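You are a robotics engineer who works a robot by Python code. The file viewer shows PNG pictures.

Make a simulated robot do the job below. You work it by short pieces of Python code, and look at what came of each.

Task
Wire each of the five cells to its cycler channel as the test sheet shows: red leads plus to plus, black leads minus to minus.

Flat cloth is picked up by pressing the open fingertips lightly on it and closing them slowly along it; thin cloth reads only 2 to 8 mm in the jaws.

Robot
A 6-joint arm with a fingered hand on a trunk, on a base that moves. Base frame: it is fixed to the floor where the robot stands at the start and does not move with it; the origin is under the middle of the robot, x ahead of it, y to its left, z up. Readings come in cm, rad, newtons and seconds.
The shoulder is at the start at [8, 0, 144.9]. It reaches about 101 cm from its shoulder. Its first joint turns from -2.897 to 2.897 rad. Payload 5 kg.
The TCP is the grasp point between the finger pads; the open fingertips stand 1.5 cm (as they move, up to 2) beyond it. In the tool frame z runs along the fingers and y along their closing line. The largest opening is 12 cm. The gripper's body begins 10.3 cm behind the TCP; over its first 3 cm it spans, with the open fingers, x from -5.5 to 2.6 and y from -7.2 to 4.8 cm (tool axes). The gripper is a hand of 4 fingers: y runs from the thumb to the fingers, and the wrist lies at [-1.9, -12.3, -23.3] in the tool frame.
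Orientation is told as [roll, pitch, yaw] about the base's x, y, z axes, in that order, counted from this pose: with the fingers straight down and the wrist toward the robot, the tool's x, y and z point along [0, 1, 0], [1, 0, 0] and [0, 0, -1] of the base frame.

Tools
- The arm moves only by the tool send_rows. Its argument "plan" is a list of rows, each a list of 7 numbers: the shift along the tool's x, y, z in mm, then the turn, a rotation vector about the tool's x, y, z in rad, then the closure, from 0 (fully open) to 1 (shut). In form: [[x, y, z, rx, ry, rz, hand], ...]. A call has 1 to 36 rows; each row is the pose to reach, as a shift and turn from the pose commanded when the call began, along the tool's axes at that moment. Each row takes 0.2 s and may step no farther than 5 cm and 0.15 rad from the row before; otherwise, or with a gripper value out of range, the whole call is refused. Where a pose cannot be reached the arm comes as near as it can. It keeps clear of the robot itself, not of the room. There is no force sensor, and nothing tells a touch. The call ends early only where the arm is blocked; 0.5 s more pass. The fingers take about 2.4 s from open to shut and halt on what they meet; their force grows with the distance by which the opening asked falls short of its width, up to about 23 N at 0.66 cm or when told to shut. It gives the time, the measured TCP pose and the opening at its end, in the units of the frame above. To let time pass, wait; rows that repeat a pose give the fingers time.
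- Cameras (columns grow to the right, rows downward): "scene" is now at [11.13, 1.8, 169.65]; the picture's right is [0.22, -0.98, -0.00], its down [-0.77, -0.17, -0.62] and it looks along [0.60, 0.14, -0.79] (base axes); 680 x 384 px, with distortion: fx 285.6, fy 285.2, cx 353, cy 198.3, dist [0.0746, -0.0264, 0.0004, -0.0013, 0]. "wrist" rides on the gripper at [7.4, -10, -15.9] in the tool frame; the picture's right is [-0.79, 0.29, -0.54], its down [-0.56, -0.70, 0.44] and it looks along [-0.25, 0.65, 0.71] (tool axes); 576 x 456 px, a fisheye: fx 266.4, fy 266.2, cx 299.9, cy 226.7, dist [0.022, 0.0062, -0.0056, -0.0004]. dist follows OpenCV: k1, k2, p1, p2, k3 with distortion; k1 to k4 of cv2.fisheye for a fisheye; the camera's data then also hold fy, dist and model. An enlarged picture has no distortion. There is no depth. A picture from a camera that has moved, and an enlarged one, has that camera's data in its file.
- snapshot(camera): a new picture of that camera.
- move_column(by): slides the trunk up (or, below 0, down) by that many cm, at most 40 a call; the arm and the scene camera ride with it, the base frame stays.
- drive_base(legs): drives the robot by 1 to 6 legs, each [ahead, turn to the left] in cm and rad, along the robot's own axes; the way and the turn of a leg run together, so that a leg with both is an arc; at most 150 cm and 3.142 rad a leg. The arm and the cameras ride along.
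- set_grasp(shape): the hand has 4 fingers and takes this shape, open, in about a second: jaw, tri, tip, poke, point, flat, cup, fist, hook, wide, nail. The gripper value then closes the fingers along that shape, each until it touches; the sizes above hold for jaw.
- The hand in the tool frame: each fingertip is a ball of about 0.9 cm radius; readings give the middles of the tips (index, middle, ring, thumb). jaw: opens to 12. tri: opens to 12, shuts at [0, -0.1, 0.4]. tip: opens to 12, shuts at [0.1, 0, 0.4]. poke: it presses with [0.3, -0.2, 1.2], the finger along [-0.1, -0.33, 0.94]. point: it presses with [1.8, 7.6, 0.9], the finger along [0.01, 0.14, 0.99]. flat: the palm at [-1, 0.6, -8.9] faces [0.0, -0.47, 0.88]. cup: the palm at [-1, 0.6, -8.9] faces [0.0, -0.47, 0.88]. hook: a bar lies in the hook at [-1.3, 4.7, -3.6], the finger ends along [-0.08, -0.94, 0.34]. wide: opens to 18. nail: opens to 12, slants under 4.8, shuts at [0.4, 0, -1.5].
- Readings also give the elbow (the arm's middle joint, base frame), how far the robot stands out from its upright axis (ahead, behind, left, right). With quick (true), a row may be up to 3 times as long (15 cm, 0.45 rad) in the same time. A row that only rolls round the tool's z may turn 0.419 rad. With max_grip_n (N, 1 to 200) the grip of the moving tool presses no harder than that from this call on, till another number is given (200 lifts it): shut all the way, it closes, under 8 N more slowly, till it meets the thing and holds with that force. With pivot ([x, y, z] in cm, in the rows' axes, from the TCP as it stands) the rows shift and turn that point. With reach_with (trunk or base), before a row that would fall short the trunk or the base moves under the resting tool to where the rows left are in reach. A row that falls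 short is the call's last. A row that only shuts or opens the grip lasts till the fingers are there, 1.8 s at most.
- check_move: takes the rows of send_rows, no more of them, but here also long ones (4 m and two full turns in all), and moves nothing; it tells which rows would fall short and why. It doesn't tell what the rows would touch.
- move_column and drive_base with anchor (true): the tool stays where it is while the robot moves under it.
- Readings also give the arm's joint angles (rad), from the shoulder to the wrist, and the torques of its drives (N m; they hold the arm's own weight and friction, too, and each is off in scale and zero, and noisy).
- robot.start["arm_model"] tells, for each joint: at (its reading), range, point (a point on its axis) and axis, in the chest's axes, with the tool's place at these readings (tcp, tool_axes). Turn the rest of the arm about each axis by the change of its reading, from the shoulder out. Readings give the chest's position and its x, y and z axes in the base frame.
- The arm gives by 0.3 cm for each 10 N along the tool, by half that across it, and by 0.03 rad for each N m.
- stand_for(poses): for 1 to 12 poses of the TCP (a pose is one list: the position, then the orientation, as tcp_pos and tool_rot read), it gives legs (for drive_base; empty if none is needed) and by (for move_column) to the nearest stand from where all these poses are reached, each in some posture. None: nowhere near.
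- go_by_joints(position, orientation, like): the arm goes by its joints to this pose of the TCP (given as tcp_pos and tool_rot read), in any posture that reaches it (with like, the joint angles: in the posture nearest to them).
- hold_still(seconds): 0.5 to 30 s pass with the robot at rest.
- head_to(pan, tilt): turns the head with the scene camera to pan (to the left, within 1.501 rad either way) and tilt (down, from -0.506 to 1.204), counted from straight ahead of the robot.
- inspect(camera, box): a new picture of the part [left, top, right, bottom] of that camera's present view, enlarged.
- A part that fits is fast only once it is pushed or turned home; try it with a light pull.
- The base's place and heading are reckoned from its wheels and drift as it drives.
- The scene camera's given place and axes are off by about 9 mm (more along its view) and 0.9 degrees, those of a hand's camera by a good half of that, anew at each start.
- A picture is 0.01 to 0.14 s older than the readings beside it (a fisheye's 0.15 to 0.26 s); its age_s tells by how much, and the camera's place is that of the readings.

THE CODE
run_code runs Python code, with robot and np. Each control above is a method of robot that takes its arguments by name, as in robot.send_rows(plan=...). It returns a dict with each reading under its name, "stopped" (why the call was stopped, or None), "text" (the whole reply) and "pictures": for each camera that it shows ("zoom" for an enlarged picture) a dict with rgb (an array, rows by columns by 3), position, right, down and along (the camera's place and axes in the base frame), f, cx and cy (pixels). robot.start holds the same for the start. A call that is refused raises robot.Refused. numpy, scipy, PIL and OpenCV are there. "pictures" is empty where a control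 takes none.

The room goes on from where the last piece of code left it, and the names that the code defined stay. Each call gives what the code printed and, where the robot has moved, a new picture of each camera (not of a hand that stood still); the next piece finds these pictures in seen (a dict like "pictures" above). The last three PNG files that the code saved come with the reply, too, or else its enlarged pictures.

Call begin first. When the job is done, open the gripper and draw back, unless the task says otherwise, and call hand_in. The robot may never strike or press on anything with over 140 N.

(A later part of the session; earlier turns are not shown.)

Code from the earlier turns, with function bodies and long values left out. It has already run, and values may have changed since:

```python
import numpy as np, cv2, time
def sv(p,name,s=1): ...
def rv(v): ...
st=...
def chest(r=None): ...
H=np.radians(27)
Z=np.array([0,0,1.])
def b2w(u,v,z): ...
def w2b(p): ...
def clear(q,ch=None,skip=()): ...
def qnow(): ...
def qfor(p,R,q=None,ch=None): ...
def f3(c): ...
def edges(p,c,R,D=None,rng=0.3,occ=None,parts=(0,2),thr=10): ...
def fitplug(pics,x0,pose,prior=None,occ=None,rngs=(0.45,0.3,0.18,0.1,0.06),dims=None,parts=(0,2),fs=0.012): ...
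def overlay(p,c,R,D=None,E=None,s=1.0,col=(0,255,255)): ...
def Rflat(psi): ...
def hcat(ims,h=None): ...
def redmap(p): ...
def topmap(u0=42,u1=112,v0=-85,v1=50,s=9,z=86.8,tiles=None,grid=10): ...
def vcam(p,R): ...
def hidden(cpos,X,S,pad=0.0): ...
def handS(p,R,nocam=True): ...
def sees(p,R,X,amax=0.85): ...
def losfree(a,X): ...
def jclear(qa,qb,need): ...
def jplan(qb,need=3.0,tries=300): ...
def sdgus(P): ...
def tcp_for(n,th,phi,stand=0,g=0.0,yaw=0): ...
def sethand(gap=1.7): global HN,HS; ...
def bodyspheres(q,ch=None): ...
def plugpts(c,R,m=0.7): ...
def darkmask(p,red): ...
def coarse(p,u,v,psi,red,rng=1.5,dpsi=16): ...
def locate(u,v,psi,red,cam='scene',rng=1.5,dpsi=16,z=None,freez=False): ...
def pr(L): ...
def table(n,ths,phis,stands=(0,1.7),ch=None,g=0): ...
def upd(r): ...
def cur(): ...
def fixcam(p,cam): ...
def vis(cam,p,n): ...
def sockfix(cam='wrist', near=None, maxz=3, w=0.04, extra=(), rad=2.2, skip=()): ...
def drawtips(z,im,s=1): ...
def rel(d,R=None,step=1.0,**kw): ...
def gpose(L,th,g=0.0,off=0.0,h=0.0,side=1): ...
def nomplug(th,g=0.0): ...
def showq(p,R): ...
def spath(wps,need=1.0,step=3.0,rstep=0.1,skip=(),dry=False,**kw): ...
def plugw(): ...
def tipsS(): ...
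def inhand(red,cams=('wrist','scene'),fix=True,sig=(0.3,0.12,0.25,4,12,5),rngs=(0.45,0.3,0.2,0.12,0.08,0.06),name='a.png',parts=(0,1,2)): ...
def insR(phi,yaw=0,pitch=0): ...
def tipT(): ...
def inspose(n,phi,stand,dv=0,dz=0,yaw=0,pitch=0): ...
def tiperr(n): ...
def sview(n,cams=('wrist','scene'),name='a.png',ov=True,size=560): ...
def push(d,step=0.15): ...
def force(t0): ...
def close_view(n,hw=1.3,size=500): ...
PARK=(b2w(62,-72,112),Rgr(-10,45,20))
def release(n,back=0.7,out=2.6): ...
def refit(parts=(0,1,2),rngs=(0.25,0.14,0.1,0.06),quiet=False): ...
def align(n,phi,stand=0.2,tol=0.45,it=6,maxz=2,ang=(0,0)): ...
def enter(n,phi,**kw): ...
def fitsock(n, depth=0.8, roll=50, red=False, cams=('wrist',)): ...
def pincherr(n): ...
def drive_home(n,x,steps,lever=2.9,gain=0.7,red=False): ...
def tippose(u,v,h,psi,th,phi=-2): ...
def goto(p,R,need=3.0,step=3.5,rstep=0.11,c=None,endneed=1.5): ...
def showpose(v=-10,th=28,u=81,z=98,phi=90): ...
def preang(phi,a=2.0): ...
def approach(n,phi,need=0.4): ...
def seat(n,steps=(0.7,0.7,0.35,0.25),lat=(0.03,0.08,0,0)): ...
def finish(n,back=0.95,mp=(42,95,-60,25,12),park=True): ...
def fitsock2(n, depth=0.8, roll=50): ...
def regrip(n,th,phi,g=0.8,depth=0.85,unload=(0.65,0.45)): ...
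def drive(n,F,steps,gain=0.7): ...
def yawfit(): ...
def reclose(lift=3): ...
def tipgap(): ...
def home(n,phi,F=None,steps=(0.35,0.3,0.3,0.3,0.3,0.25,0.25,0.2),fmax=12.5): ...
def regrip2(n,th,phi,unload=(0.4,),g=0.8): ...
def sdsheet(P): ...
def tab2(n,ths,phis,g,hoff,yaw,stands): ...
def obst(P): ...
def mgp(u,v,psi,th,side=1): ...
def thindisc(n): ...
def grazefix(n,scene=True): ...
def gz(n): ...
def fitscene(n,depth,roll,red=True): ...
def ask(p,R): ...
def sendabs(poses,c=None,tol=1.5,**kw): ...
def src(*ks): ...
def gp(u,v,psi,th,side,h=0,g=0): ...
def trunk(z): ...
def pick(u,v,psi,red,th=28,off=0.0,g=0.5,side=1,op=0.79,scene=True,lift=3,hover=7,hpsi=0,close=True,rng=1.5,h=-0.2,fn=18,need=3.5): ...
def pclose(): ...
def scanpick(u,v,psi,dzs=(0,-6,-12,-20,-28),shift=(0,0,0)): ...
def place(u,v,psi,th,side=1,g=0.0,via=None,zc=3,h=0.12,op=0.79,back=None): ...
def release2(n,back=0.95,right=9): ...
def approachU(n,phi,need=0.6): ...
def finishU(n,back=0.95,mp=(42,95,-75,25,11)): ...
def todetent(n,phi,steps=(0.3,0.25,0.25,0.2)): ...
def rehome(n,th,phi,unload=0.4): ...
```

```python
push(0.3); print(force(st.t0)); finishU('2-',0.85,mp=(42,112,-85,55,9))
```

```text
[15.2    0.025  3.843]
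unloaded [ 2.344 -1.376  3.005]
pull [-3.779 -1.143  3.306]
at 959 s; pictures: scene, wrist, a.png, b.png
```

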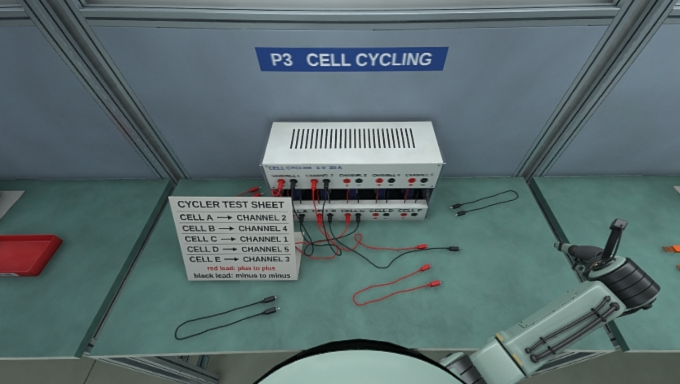

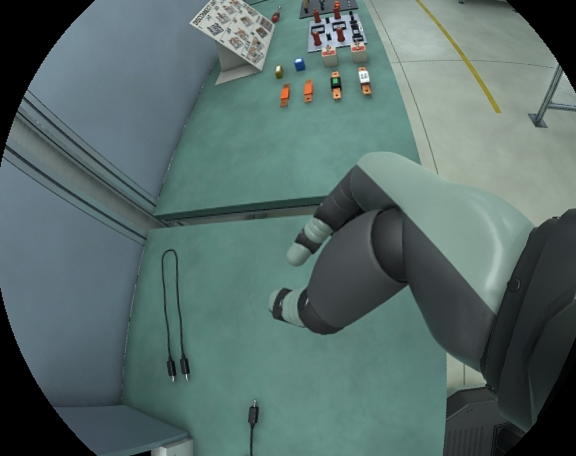

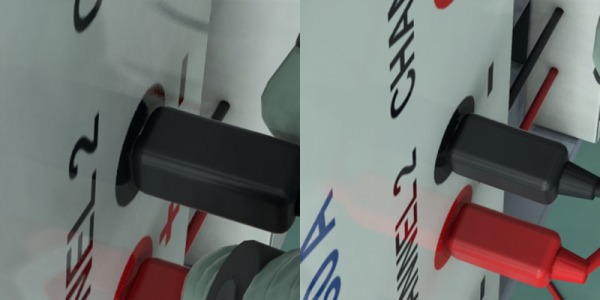

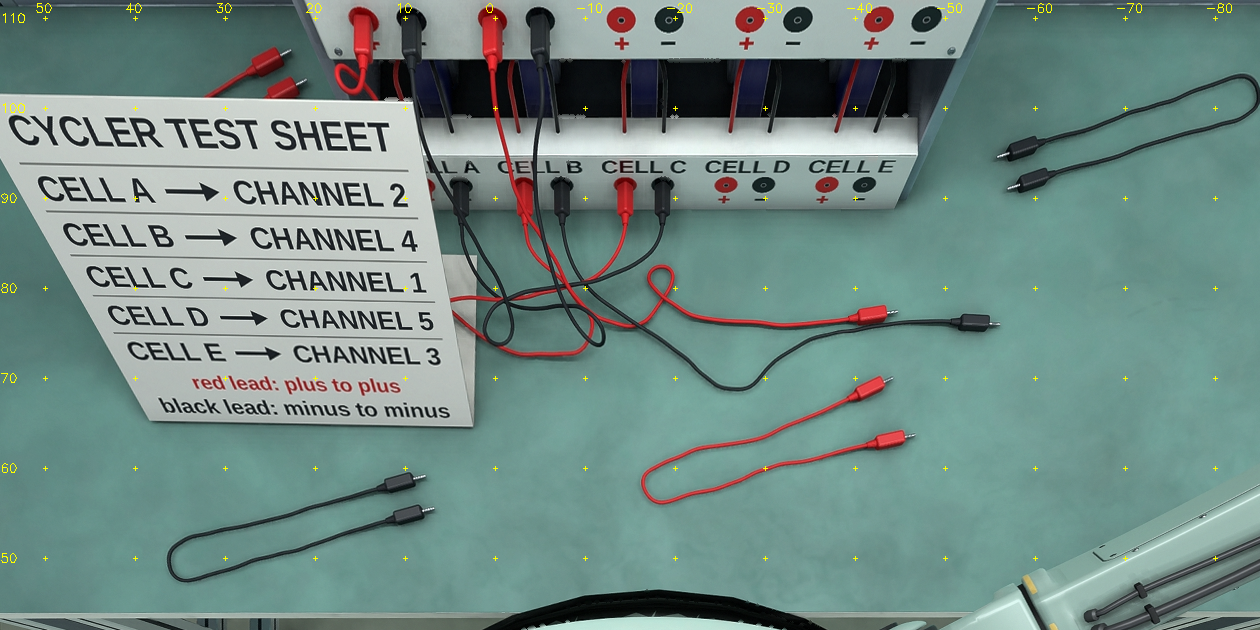

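```python
def chat(u,v,z,h=0): return b2w(u,v,z),rv(Z*(H+np.radians(h)))
print(w2b(chest()[0]))
qref=qnow()
def best(pose,u,v,h=0,zs=(155,149,143,137,131,125)):
    r=[(qfor(*pose,q=qref,ch=chat(u,v,z,h))[1],z) for z in zs]; m=max(r); return '%.2f@%d'%m
T={'K5A':gp(92.2,-59.7,108,26,1),'K4bB':gp(76,-53.4,-92,10,-1),'K4bA':gp(76,-53.4,-92,26,1),'R2bA':gp(77,-42,-80,26,1),'R3aA':gp(68.7,-41.5,-62,28,1),'R3bA':gp(63,-44,-78,28,1),'K1B':gp(58.3,10.6,-75,-20,-1),'parkA':gp(57,-8,150,28,1),'lftA':gp(55,5,90,28,1)}
st.pl=(np.array([0.4,-0.25,1.15]),nomplug(27)[1])
for n,ph in(('D+',50),('E-',50),('3+',70),('5-',70)): T[n]=inspose(n,ph,0)
for (u,v,h) in[(13.4,-16,0),(19,-16,0),(23,-16,0),(13.4,-16,-25),(13.4,-26,0),(17,-26,0),(13.4,-36,0),(13.4,-46,0)]:
    print((u,v,h),' '.join(k+':'+best(p,u,v,h) for k,p in T.items()))
```

```text
[ 13.315 -16.216 154.532]
(13.4, -16, 0) K5A:-9.00@155 K4bB:0.70@155 K4bA:-0.04@125 R2bA:0.01@137 R3aA:0.25@155 R3bA:0.12@155 K1B:0.18@131 parkA:0.34@155 lftA:-0.02@125 D+:0.68@155 E-:0.70@149 3+:0.36@155 5-:0.35@155
(19, -16, 0) K5A:-9.00@155 K4bB:0.59@137 K4bA:0.02@137 R2bA:0.03@149 R3aA:0.30@155 R3bA:0.18@155 K1B:0.06@131 parkA:0.21@155 lftA:-0.13@125 D+:0.52@155 E-:0.74@155 3+:0.28@155 5-:0.22@155
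(23, -16, 0) K5A:-9.00@155 K4bB:0.52@137 K4bA:0.08@143 R2bA:0.09@149 R3aA:0.28@155 R3bA:0.17@155 K1B:-0.03@131 parkA:0.11@155 lftA:-0.20@125 D+:0.42@149 E-:0.63@155 3+:0.24@155 5-:0.14@155
(13.4, -16, -25) K5A:-9.00@155 K4bB:0.65@137 K4bA:-0.11@125 R2bA:-0.01@137 R3aA:0.20@155 R3bA:0.07@155 K1B:0.23@131 parkA:0.35@155 lftA:0.03@125 D+:0.67@155 E-:0.69@149 3+:0.39@155 5-:0.34@155
(13.4, -26, 0) K5A:-9.00@155 K4bB:0.55@137 K4bA:-0.14@131 R2bA:-0.12@137 R3aA:0.12@155 R3bA:-0.01@155 K1B:0.31@131 parkA:0.32@155 lftA:0.11@125 D+:0.61@155 E-:0.74@155 3+:0.43@155 5-:0.31@155
(17, -26, 0) K5A:-9.00@155 K4bB:0.48@137 K4bA:-0.12@137 R2bA:-0.06@143 R3aA:0.17@155 R3bA:0.03@155 K1B:0.25@131 parkA:0.23@155 lftA:0.04@125 D+:0.51@155 E-:0.63@155 3+:0.39@155 5-:0.24@155
(13.4, -36, 0) K5A:-9.00@155 K4bB:0.48@131 K4bA:-0.13@137 R2bA:-0.17@137 R3aA:-0.03@149 R3bA:-0.09@155 K1B:0.47@131 parkA:0.35@155 lftA:0.30@125 D+:0.59@155 E-:0.63@155 3+:0.51@155 5-:0.33@155
(13.4, -46, 0) K5A:0.61@131 K4bB:0.45@131 K4bA:-0.15@137 R2bA:-0.08@137 R3aA:-0.01@155 R3bA:0.02@155 K1B:0.64@131 parkA:0.45@155 lftA:0.46@131 D+:0.64@155 E-:0.59@155 3+:0.61@155 5-:0.39@155
at 959 s; pictures: none, as the robot has not moved
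```

```python
def bestc(pose,u,v,h=0,zs=(155,149,143,137,131,125,119)):
    r=[]
    for z in zs:
        ch=chat(u,v,z,h); q,m=qfor(*pose,q=qref,ch=ch)
        if m>0.04:
            c=clear(q,ch,skip=('tips',)); c.pop('bench'); k=min(c,key=lambda k:c[k][0]); r.append((c[k][0],k[:3],c[k][1][:4],z,round(float(m),2)))
    return max(r) if r else None
for (u,v) in[(13.4,10),(20,10),(13.4,25),(20,25),(24,25),(20,40),(24,40)]:
    print((u,v))
    print('  B',[bestc(gp(101.8,23.2,-63,th,-1),u,v) for th in(-10,10,25)])
    print('  hook',[bestc(tippose(91,45,0,ps,th),u,v) for ps,th in((90,0),(90,25),(45,25),(0,25),(0,40))])
print([ (v,best(T['K5A'],13.4,v)) for v in(-38,-40,-42,-44)],[ (v,best(T['K5A'],17,v)) for v in(-30,-34,-38)])
```

```text
(13.4, 10)
  B [(-7.1, 'cyc', 'wris', 131, 0.41), (-3.7, 'she', 'fore', 137, 0.62), (-3.8, 'she', 'fore', 143, 0.38)]
  hook [(-1.1, 'she', 'wris', 143, 0.65), (-4.2, 'she', 'wris', 137, 0.87), (2.9, 'she', 'wris', 143, 0.71), None, (9.3, 'str', 'ring', 125, 0.41)]
(20, 10)
  B [(-7.1, 'cyc', 'wris', 143, 0.66), (-4.0, 'she', 'fore', 143, 0.89), (-3.6, 'she', 'fore', 149, 0.74)]
  hook [(-0.7, 'she', 'wris', 155, 0.43), (-4.2, 'she', 'wris', 155, 0.68), (3.4, 'she', 'flan', 155, 0.35), (7.9, 'she', 'fore', 131, 0.27), (9.3, 'str', 'ring', 137, 0.29)]
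(13.4, 25)
  B [(-6.8, 'cyc', 'wris', 125, 0.47), (-3.7, 'she', 'fore', 137, 0.66), (-3.7, 'she', 'fore', 143, 0.62)]
  hook [(-1.2, 'she', 'wris', 155, 0.51), (-4.3, 'she', 'wris', 125, 0.65), (2.9, 'she', 'wris', 155, 0.6), (9.7, 'str', 'ring', 137, 0.44), (9.3, 'str', 'ring', 143, 0.4)]
(20, 25)
  B [(-6.5, 'cyc', 'wris', 143, 0.51), (-3.9, 'she', 'fore', 143, 0.88), (-3.7, 'she', 'fore', 149, 0.8)]
  hook [(-1.3, 'she', 'wris', 155, 0.66), (-4.3, 'she', 'wris', 131, 0.63), (2.8, 'she', 'wris', 155, 0.59), (9.7, 'str', 'ring', 149, 0.55), (9.3, 'str', 'ring', 149, 0.33)]
(24, 25)
  B [(-6.4, 'cyc', 'wris', 149, 0.58), (-3.8, 'she', 'fore', 149, 0.76), (-3.6, 'she', 'fore', 149, 0.67)]
  hook [(-1.3, 'she', 'wris', 155, 0.54), (-4.3, 'she', 'wris', 131, 0.54), (2.7, 'she', 'wris', 155, 0.48), (9.7, 'str', 'ring', 155, 0.39), (9.3, 'str', 'ring', 155, 0.14)]
(20, 40)
  B [(-6.4, 'cyc', 'wris', 131, 0.54), (-3.8, 'she', 'fore', 143, 0.73), (-3.7, 'she', 'fore', 149, 0.72)]
  hook [(-1.4, 'she', 'wris', 155, 0.56), (-4.3, 'she', 'wris', 155, 0.6), (2.5, 'she', 'wris', 155, 0.46), (9.7, 'str', 'ring', 155, 0.69), (9.3, 'str', 'ring', 155, 0.41)]
(24, 40)
  B [(-6.1, 'cyc', 'wris', 143, 0.34), (-3.8, 'she', 'fore', 149, 0.76), (-3.7, 'she', 'fore', 149, 0.74)]
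  hook [(-1.4, 'she', 'wris', 155, 0.45), (-4.3, 'she', 'wris', 155, 0.48), (2.5, 'she', 'wris', 155, 0.35), (9.7, 'str', 'ring', 155, 0.6), (9.3, 'str', 'ring', 155, 0.45)]
[(-38, '0.39@125'), (-40, '0.54@125'), (-42, '0.52@125'), (-44, '0.58@131')] [(-30, '-9.00@155'), (-34, '0.48@125'), (-38, '0.55@131')]
at 959 s; pictures: none, as the robot has not moved
```

```python
for (u,v) in[(57,-3),(55,-11),(60,-10)]:
    print((u,v),'A later',[(ps,best(gp(u,v,ps,28,1),13.4,-44)) for ps in(90,120,150,180,200)],'B now',[(ps,'%.2f'%qfor(*gp(u,v,ps,0,-1,1))[1]) for ps in(-170,-190,-210,-230)])
L=locate(76,-53.4,-92,False); pr(L); scanpick(L['u'],L['v'],L['psi'],(0,))
print([(u,v,ps,'%.2f'%qfor(*gp(u,v,ps,0,-1,h))[1]) for u,v,ps,h in[(74,-48,-105,6),(70,-38,-130,8),(67,-25,-160,8),(62,-12,-190,5)]])
```

```text
(57, -3) A later [(90, '0.34@125'), (120, '0.41@125'), (150, '0.49@155'), (180, '0.54@155'), (200, '0.35@149')] B now [(-170, '0.09'), (-190, '-0.05'), (-210, '-0.14'), (-230, '-0.18')]
(55, -11) A later [(90, '0.14@125'), (120, '0.24@125'), (150, '0.35@137'), (180, '0.50@155'), (200, '0.43@155')] B now [(-170, '0.15'), (-190, '-0.01'), (-210, '-0.13'), (-230, '-0.20')]
(60, -10) A later [(90, '0.26@125'), (120, '0.37@125'), (150, '0.48@155'), (180, '0.58@155'), (200, '0.35@149')] B now [(-170, '0.20'), (-190, '0.03'), (-210, '-0.08'), (-230, '-0.15')]
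plug u 76.05 v -53.08 psi -93.1 dz -0.00 sc 0.98 [107] inl 0.69
z 155 A ['16:-9.00', '22:-9.00', '28:-9.00', '34:-9.00'] B ['-28:-9.00', '-20:-9.00', '-10:0.51', '0:0.77', '12:0.66']
[(74, -48, -105, '0.54'), (70, -38, -130, '0.30'), (67, -25, -160, '0.28'), (62, -12, -190, '-0.02')]
at 959 s; pictures: 2640_zoom.png
```

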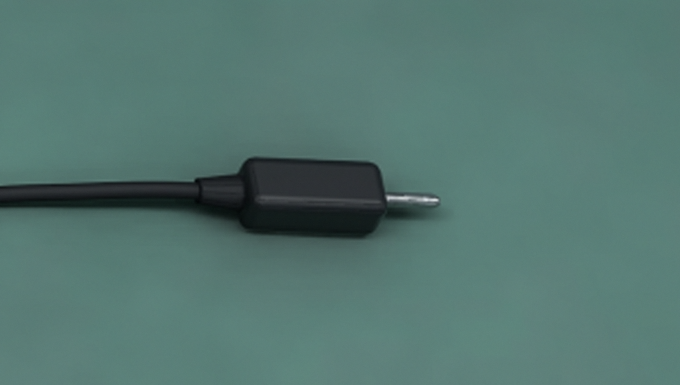

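```python
trunk(155.4); pick(L['u'],L['v'],L['psi'],False,th=-8,g=0,side=-1,h=-0.05)
via=[gp(74,-48,-105,-8,-1,7),gp(71,-36,-135,-8,-1,9),gp(67,-22,-170,-15,-1,8),gp(62,-10,-195,-22,-1,4)]
print([(ps,'%.2f'%qfor(*gp(57,-3,ps,th,-1,1.5))[1]) for ps in(-185,-195,-205) for th in(-20,-27)]); spath(via+[gp(57,-3,-195,-25,-1,2)],dry=True)
```

```text
trunk 155.48
plug u 76.03 v -53.08 psi -93.1 dz -0.00 sc 1.00 [107] inl 0.70
margin 0.52 {'bench': (2.9, 'index'), 'cycler': (11.4, 'index'), 'wall': (30.4, 'index'), 'sheet': (47.6, 'upper'), 'strut': (55.6, 'fore')}
plug u 75.98 v -53.01 psi -93.4 dz 0.00 sc 0.73 [58] inl 0.75
plug u 75.53 v -52.70 psi -93.0 dz 0.65 sc 0.71 [74] inl 0.77
press [ 0.4  0.2 -1.4]
at bench, err mm [ 1.922 -0.34   0.103]
gap 0.87 0.71 [0.23, 1.19, 0.46] [-0.11, -1.6, 0.33]
[(-185, '0.14'), (-185, '0.19'), (-195, '0.06'), (-195, '0.10'), (-205, '-0.01'), (-205, '0.02')]
24 (np.float64(0.07394534048246193), np.float64(0.21409381797466087)) {'bench': (2.1, 'tips', 23), 'cycler': (11.3, 'index', 1), 'wall': (31.7, 'index', 0), 'sheet': (7.6, 'tips', 23), 'strut': (11.6, 'tips', 23)}
at 970 s; pictures: scene, wrist, a.png
```

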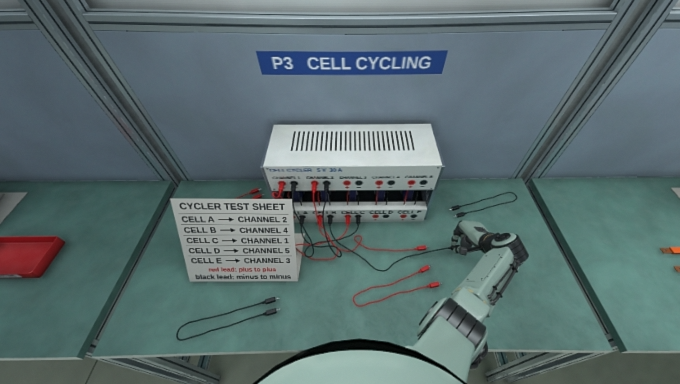

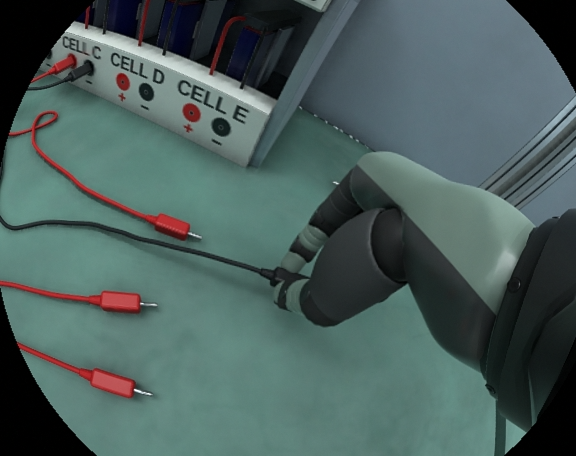

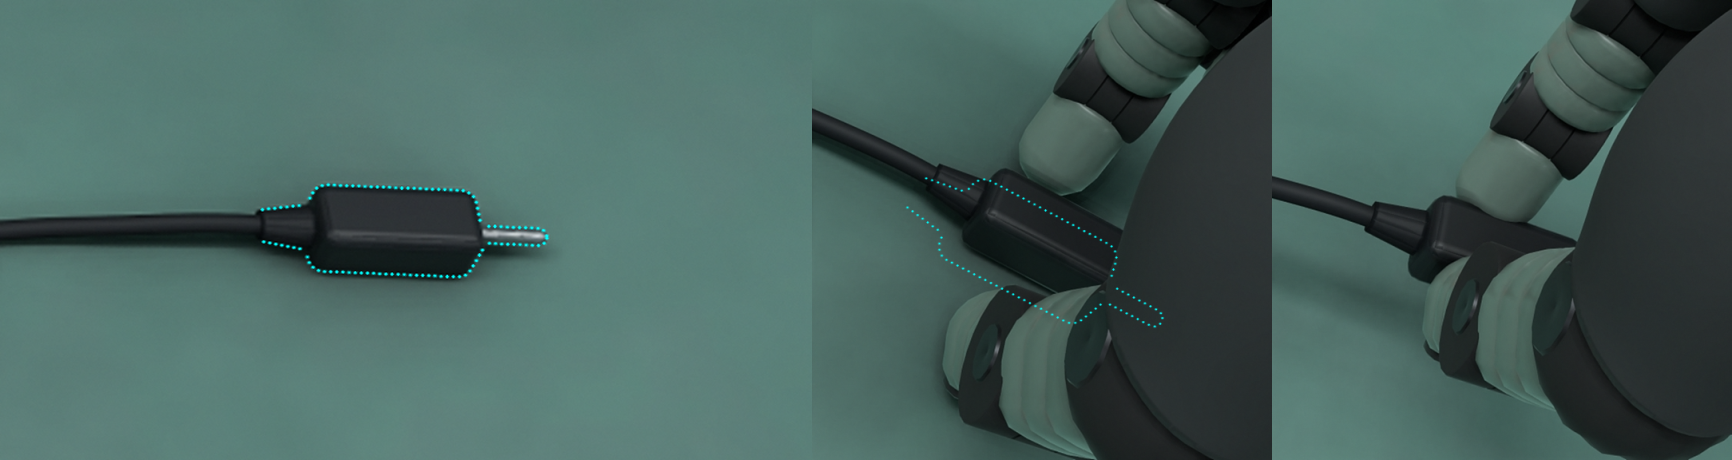

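```python
s=open('pick_src.py').read().replace("if sum(L2['n'])>35 and L2['inl']>0.6: L=L2","if sum(L2['n'])>35 and L2['inl']>0.6 and abs(L2['dz'])<0.08: L=L2"); exec(s); open('pick_src.py','w').write(s)
place(57,-3,-192,-22,side=-1,via=via,zc=2,h=0.25)
goto(*PARK,need=4); sv(topmap(42,95,-75,25,11),'b.png')
```

```text
at 990 s; pictures: scene, wrist, b.png
```

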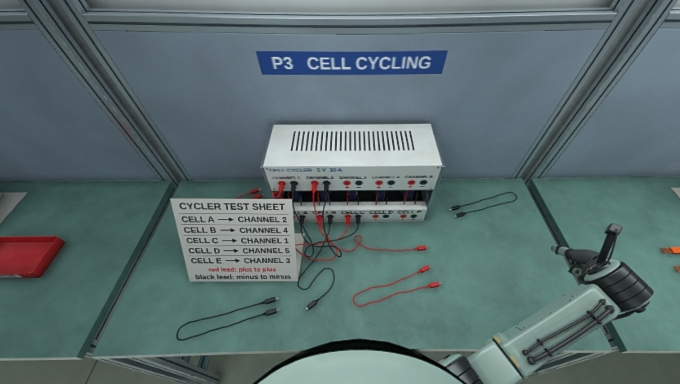

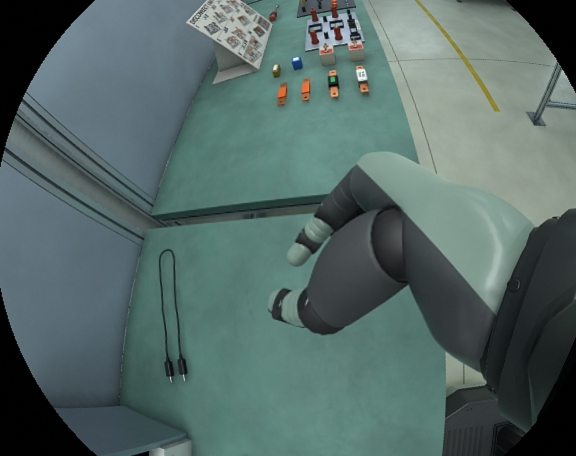

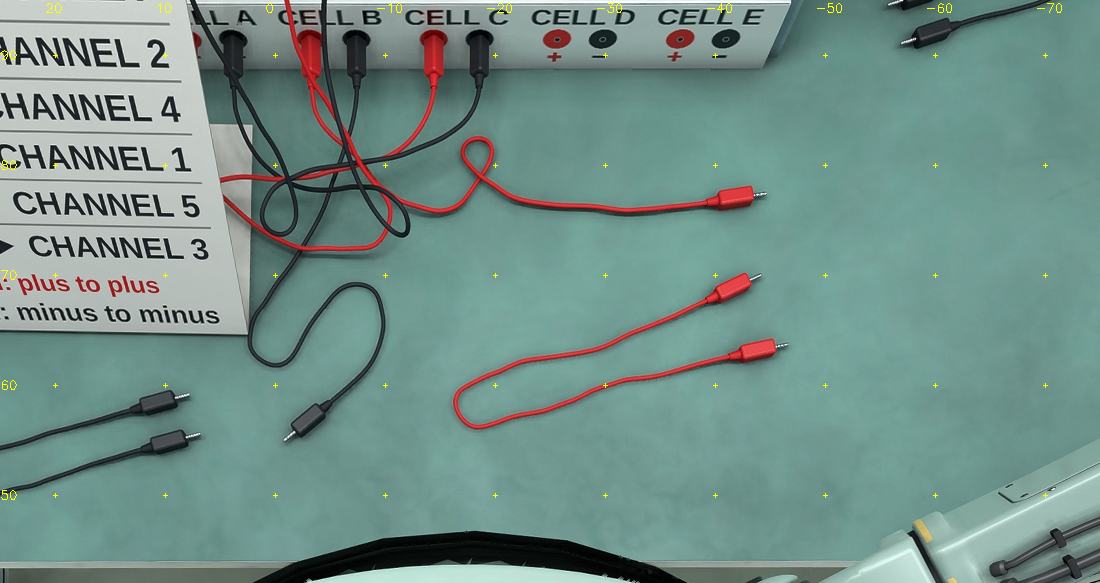

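```python
pick(77,-42,-82,True,th=-8,g=0,side=-1,h=-0.05)
via=[gp(74,-40,-110,-8,-1,7),gp(70,-32,-140,-8,-1,9),gp(65,-22,-170,-15,-1,8),gp(60,-14,-190,-22,-1,4)]
if tipgap()>2.5:
    place(56,-11,-192,-22,side=-1,via=via,zc=2,h=0.25)
    goto(*PARK,need=4); sv(topmap(42,95,-75,25,11),'b.png')
```

```text
plug u 76.88 v -41.71 psi -81.2 dz -0.00 sc 1.00 [114] inl 0.96
margin 0.71 {'bench': (2.9, 'index'), 'cycler': (6.8, 'ring'), 'wall': (29.2, 'ring'), 'sheet': (40.1, 'cam'), 'strut': (46.9, 'cam')}
plug u 76.87 v -41.72 psi -81.4 dz -0.00 sc 0.61 [69] inl 1.00
plug u 76.83 v -41.68 psi -81.5 dz -0.00 sc 0.86 [87] inl 0.92
press [ 0.4 -0.3 -1.9]
at bench, err mm [-0.768 -0.646 -0.838]
gap 0.97 0.96 [0.27, 1.19, 0.5] [-0.04, -1.55, 0.26]
at 1018 s; pictures: scene, wrist, a.png, b.png
```

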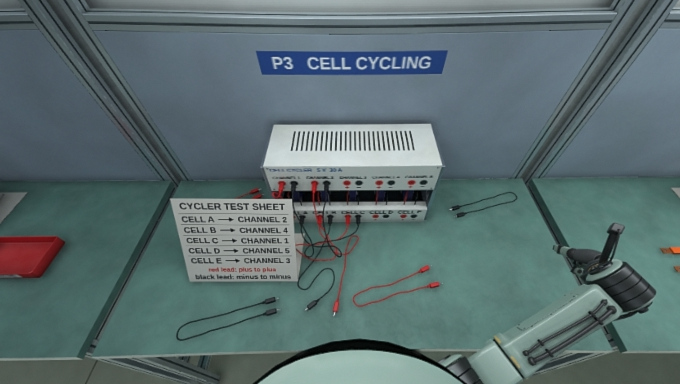

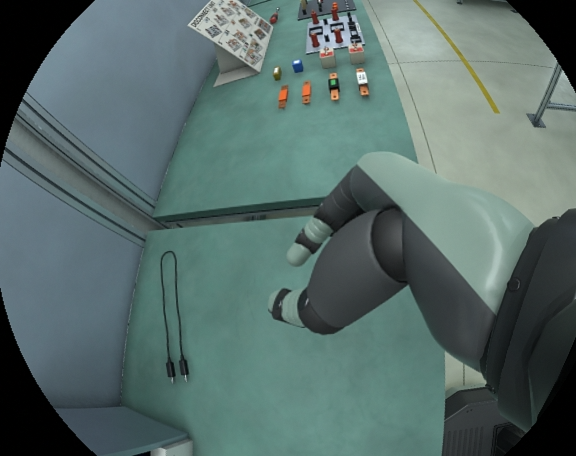

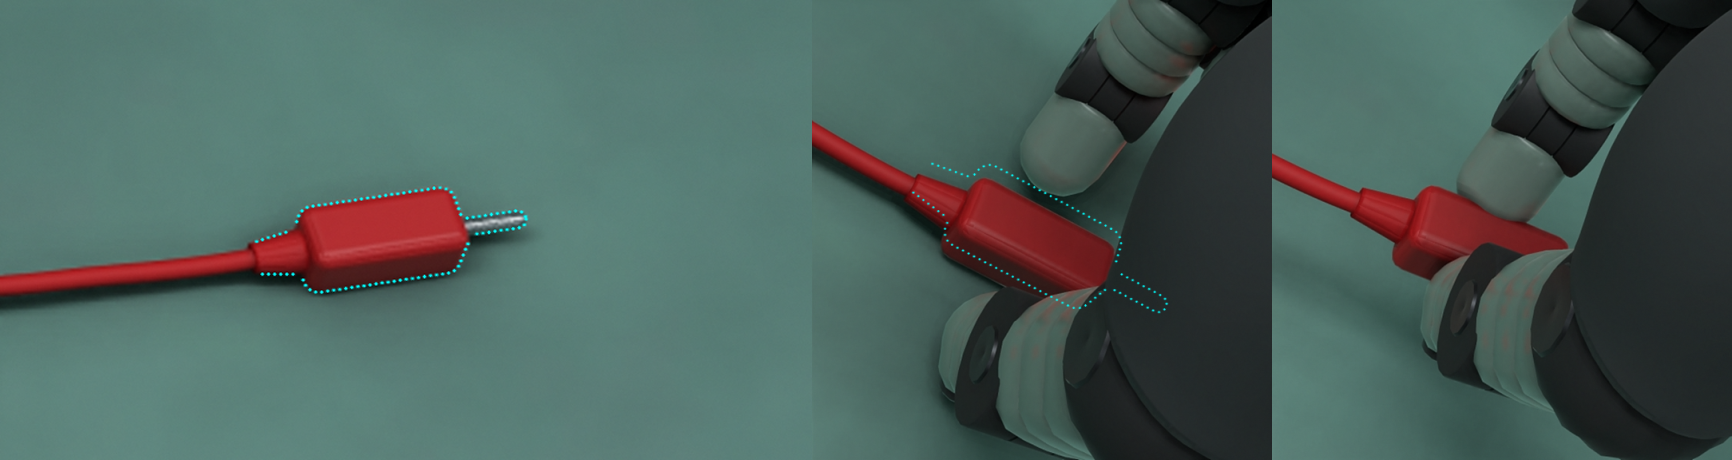

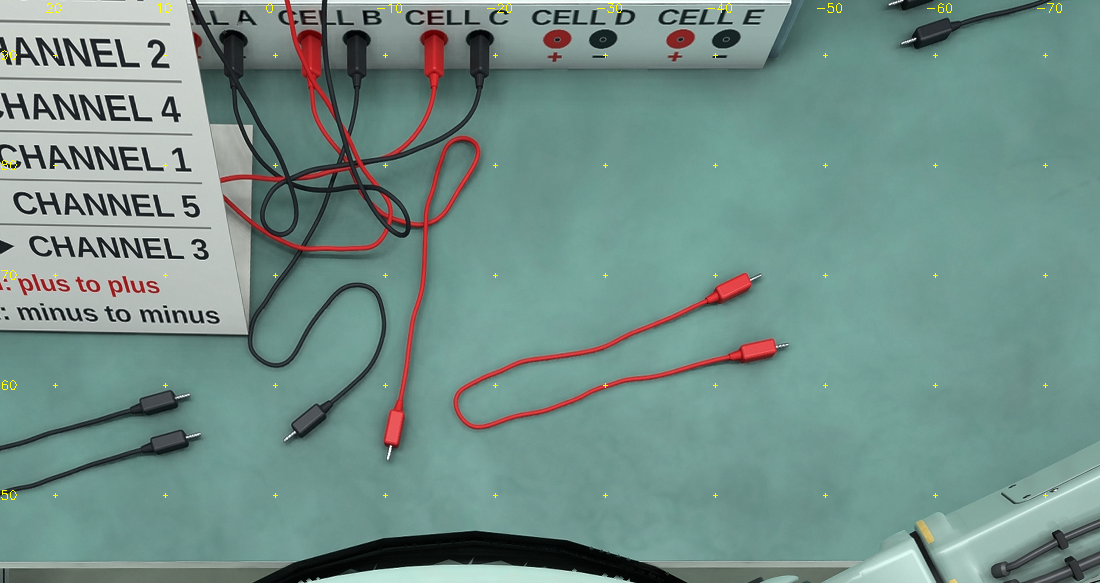

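```python
pick(68.7,-41.5,-62,True,th=28,hpsi=15)
```

```text
plug u 68.70 v -41.48 psi -64.3 dz -0.00 sc 1.00 [110] inl 0.95
margin 0.20 {'bench': (2.5, 'ring'), 'cycler': (8.6, 'cam'), 'wall': (31.1, 'cam'), 'sheet': (19.6, 'wrist'), 'strut': (26.4, 'wrist')}
plug u 68.79 v -41.44 psi -64.5 dz -0.00 sc 0.47 [56] inl 0.98
plug u 68.96 v -41.41 psi -65.0 dz -0.00 sc 0.75 [72] inl 0.92
press [-0.6 -1.4 -5.4]
at bench, err mm [-0.247  1.644  2.288]
gap 1.02 1.05 [0.16, 1.14, 0.47] [0.2, -1.73, 0.3]
yaw in pinch -1.2 score 75 c [ 0.456 -0.43   1.095]
at 1028 s; pictures: scene, wrist, a.png
```

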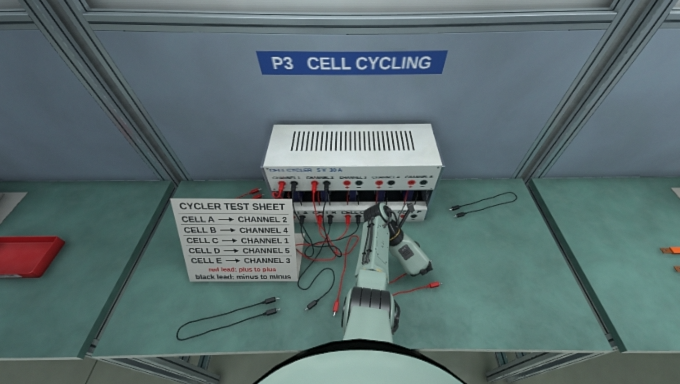

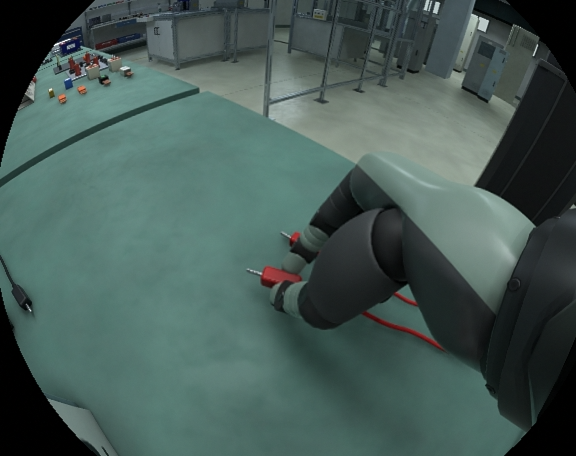

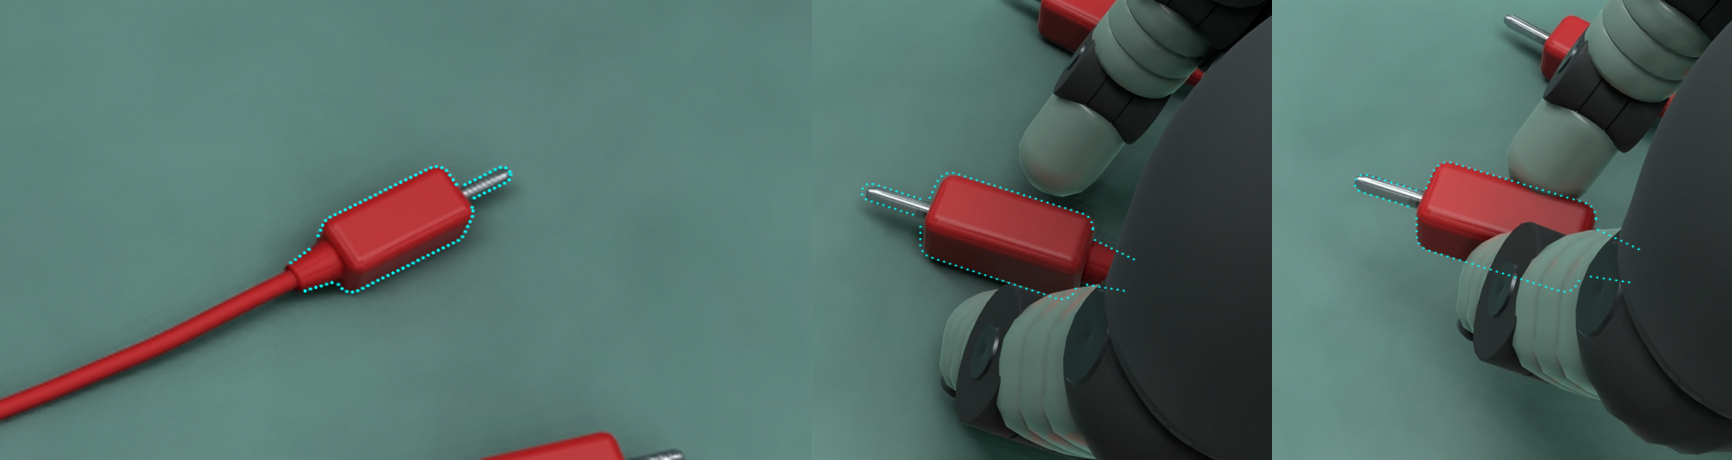

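```python
spath([gp(70,-39,-35,28,1,6),gp(73,-35,-5,28,1,10),showpose(-30)])
inhand(True,sig=(0.3,0.15,0.3,4,12,8),name='b.png'); print(tipgap()); tab2('D+',(28,),(46,50,54),0.5,-0.42,-2,(-1.4,0.3))
```

```text
fix [(6, [0.7, 0.4, 1.2], 0.02), (3, [2.0, 0.5, -1.4], 0.02)]
inhand c [ 0.435 -0.361  1.134] th 25.8 yaw -2.2 roll 1.8 tip [ 3.126 -0.477  2.432] [95, 78] inl 0.79
2.77
D+ g 0.5 yaw -2 (-1.4, 0.3) (46, 50, 54)
 28   2.0 cyc cam  0.65|  1.9 ben ring 0.67|  1.5 ben ring 0.69|
at 1034 s; pictures: scene, wrist, b.png
```

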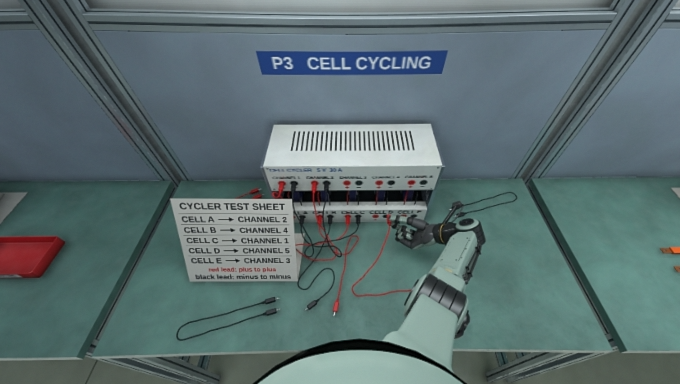

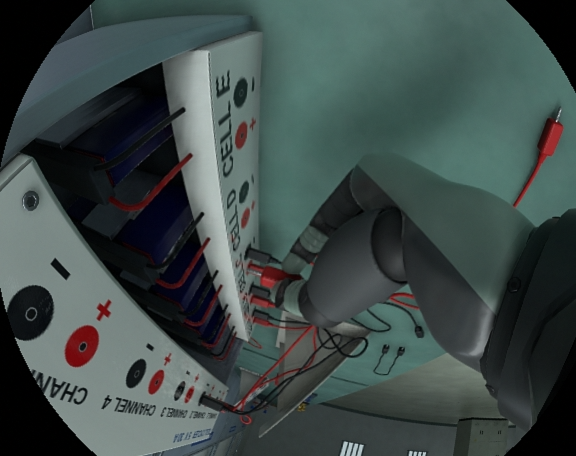

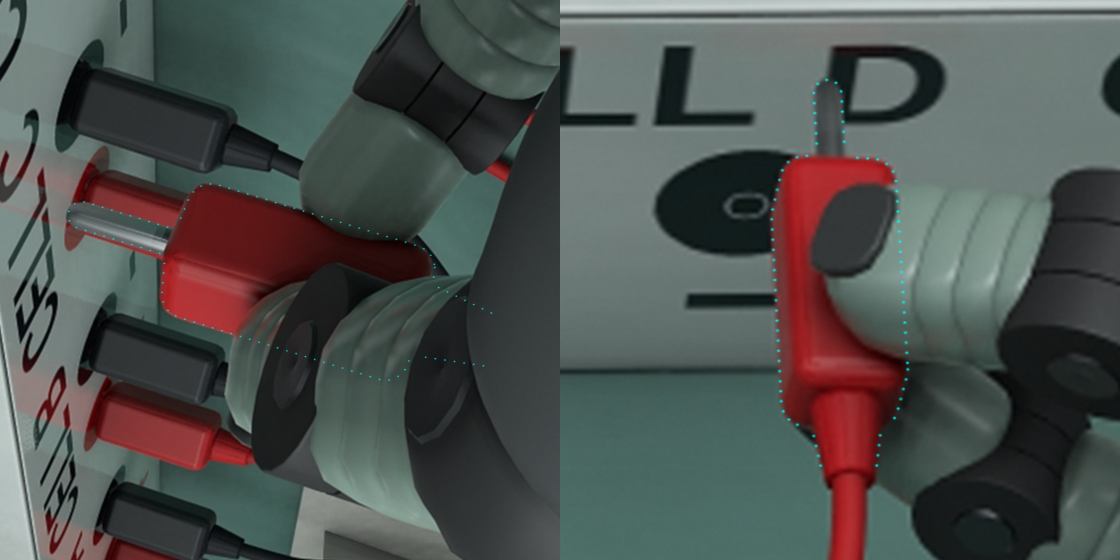

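```python
def entered(n,e): 
    f=force(st.t0); return e[0]>2.2 and f[0]<5 and np.hypot(e[1],e[2])<1.0
e=approach('D+',50); import shutil; shutil.copy('a.png','b.png')
if entered('D+',e): todetent('D+',50)
```

```text
refit x mm [ 0.66 -0.21  0.43] tip shift [0.66 0.15 0.16] [86] inl 0.78
  tip err mm [-6.89 -0.87 -1.64] ang [-1.9 -2.1] D-E+E- rms 0.02
  refit x mm [-0.17 -0.15 -0.05] tip shift [-0.2  -0.16  0.02] [94] inl 0.78
  tip err mm [-2.48 -0.43  0.32] ang [-1.4 -1.6] D-E+E- rms 0.03
  tip err mm [-2.88  0.53 -0.46] ang [-1.4 -1.5] D-E+E- rms 0.01
  tip err mm [-1.07 -0.3   1.49] ang [-1.4 -1.5] D-E+E- rms 0.02
  tip err mm [-1.3  -0.31 -0.73] ang [-1.4 -1.5] D-E+E- rms 0.02
  tip err mm [-2.57 -0.26  0.61] ang [-1.4 -1.5] D-E+E- rms 0.03
  refit x mm [-0.23  0.05  0.01] tip shift [-0.2   0.07 -0.11] [46] inl 0.94
entered [ 2.359 -0.066 -0.351] [-1.383 -1.523] F [0.958 0.709 1.243]
   D+ depth mm 2.4 tilt 1.4 roll 47.2 [47] inl 0.88
   D+ depth mm 4.1 tilt -0.0 roll 48.4 [45] inl 0.96
   push 0.3 lat [-0.5 -0.3] F [3.  0.8 0.5] 2 [0.09, 1.09, 0.44] [0.14, -1.57, 0.26]
   D+ depth mm 6.3 tilt -0.6 roll 49.3 [45] inl 0.96
   push 0.25 lat [ 0.1 -0.2] F [3.  0.2 0.9] 2 [0.09, 1.09, 0.44] [0.11, -1.55, 0.27]
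   D+ depth mm 7.8 tilt -0.6 roll 48.9 [48] inl 0.92
   push 0.25 lat [ 0.3 -0.2] F [4.4 0.  2.4] 2 [0.09, 1.09, 0.44] [0.02, -1.55, 0.25]
   D+ depth mm 8.4 tilt -0.9 roll 47.9 [69] inl 0.86
   push 0.2 lat [ 0.2 -0. ] F [6.2 1.1 2.6] 2 [0.22, 1.2, 0.49] [0.02, -1.55, 0.25]
gap 2.7199999999999998 2.75
at 1048 s; pictures: scene, wrist, b.png, a.png
```

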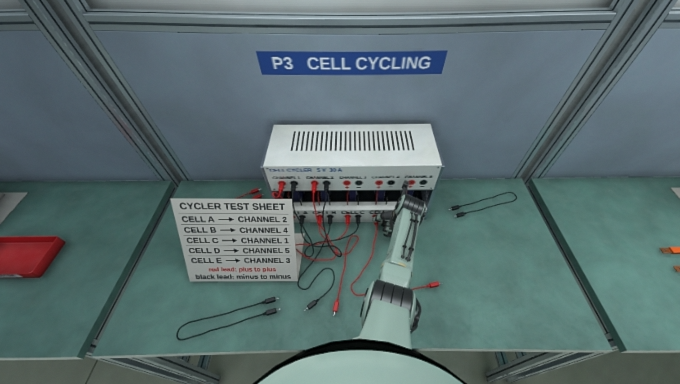

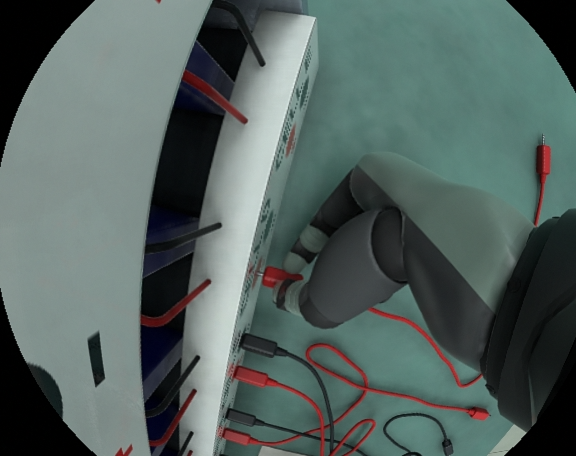

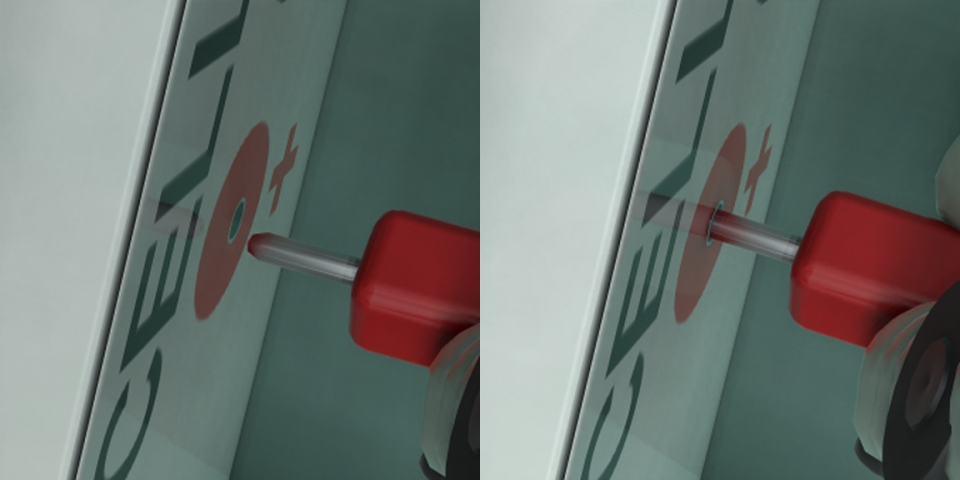

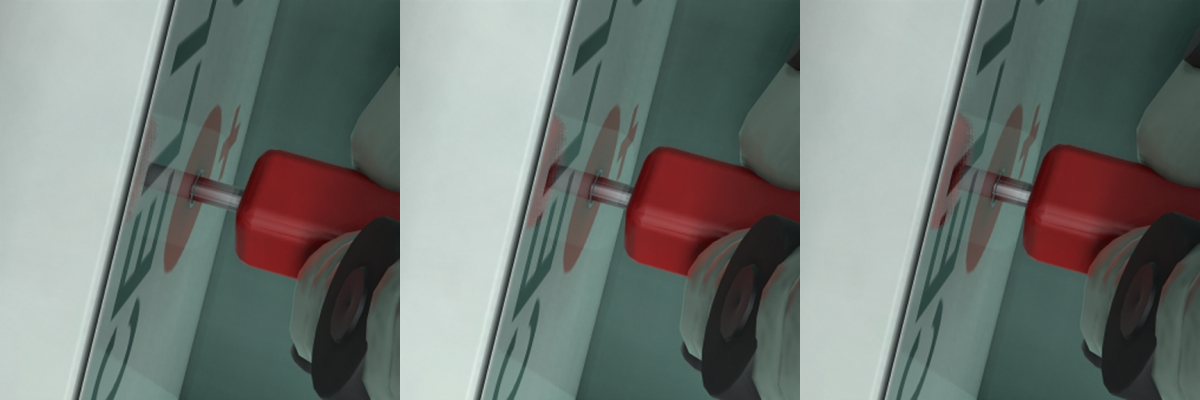

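```python
rehome('D+',30,48,unload=0.3)
```

```text
unloaded [3.394 1.02  1.681]
unloaded [-0.442  0.231  0.453]
   D+ depth mm 8.8 tilt 0.1 roll 61.0 [70] inl 0.85
regrip err [ 0.671 -0.094 -0.103]
   D+ depth mm 8.6 tilt 0.7 roll 46.9 [71] inl 0.93
2.62 [ 0.575 -0.217  0.765]
   D+ depth mm 8.5 tilt 1.1 roll 47.6 [70] inl 0.94
   push 0.35 lat [-0.3  0.1] F [5.3 1.1 4.1] 3 [0.24, 1.16, 0.47] [-0.04, -1.46, 0.31]
   D+ depth mm 9.1 tilt -2.6 roll 42.6 [71] inl 0.62
   push 0.3 lat [-0.4  0.1] F [9.8 1.4 3.3] 3 [0.24, 1.16, 0.47] [-0.09, -1.52, 0.33]
   D+ depth mm 13.4 tilt -0.3 roll 45.9 [69] inl 0.90
   push 0.3 lat [0.7 0.5] F [9.8 2.7 2.5] 3 [0.3, 1.2, 0.55] [-0.02, -1.39, 0.29]
RESULT home
at 1058 s; pictures: scene, wrist, b.png, a.png
```

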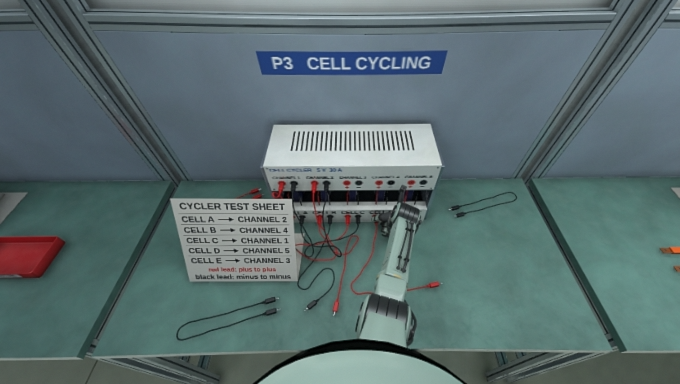

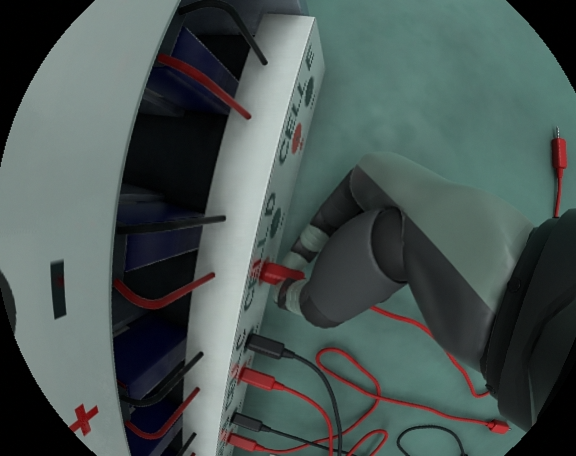

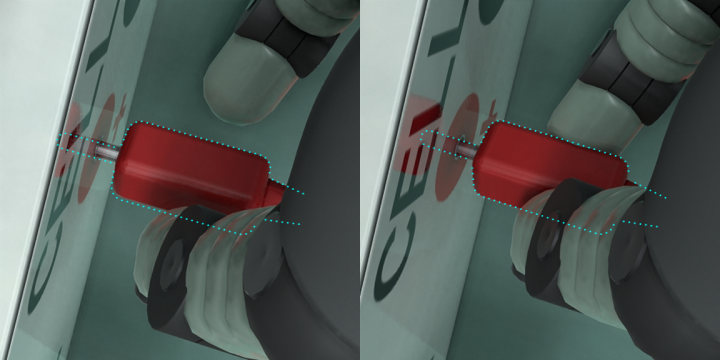

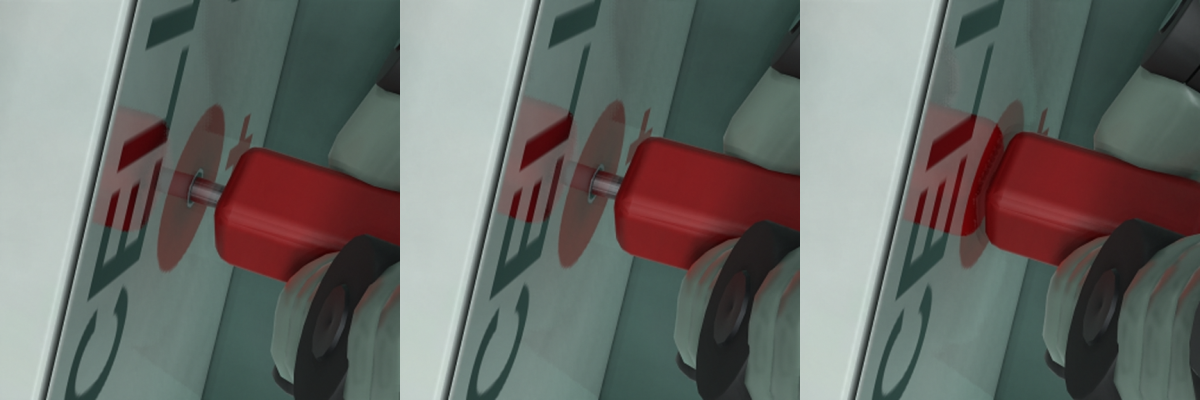

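```python
push(0.35); print(force(st.t0)); finish('D+',back=0.9,mp=(42,112,-85,60,8))
```

```text
[12.465  0.503  2.952]
unloaded [-3.302  1.342  4.84 ]
pull [-8.388  0.402  5.642]
at 1071 s; pictures: scene, wrist, a.png, b.png
```

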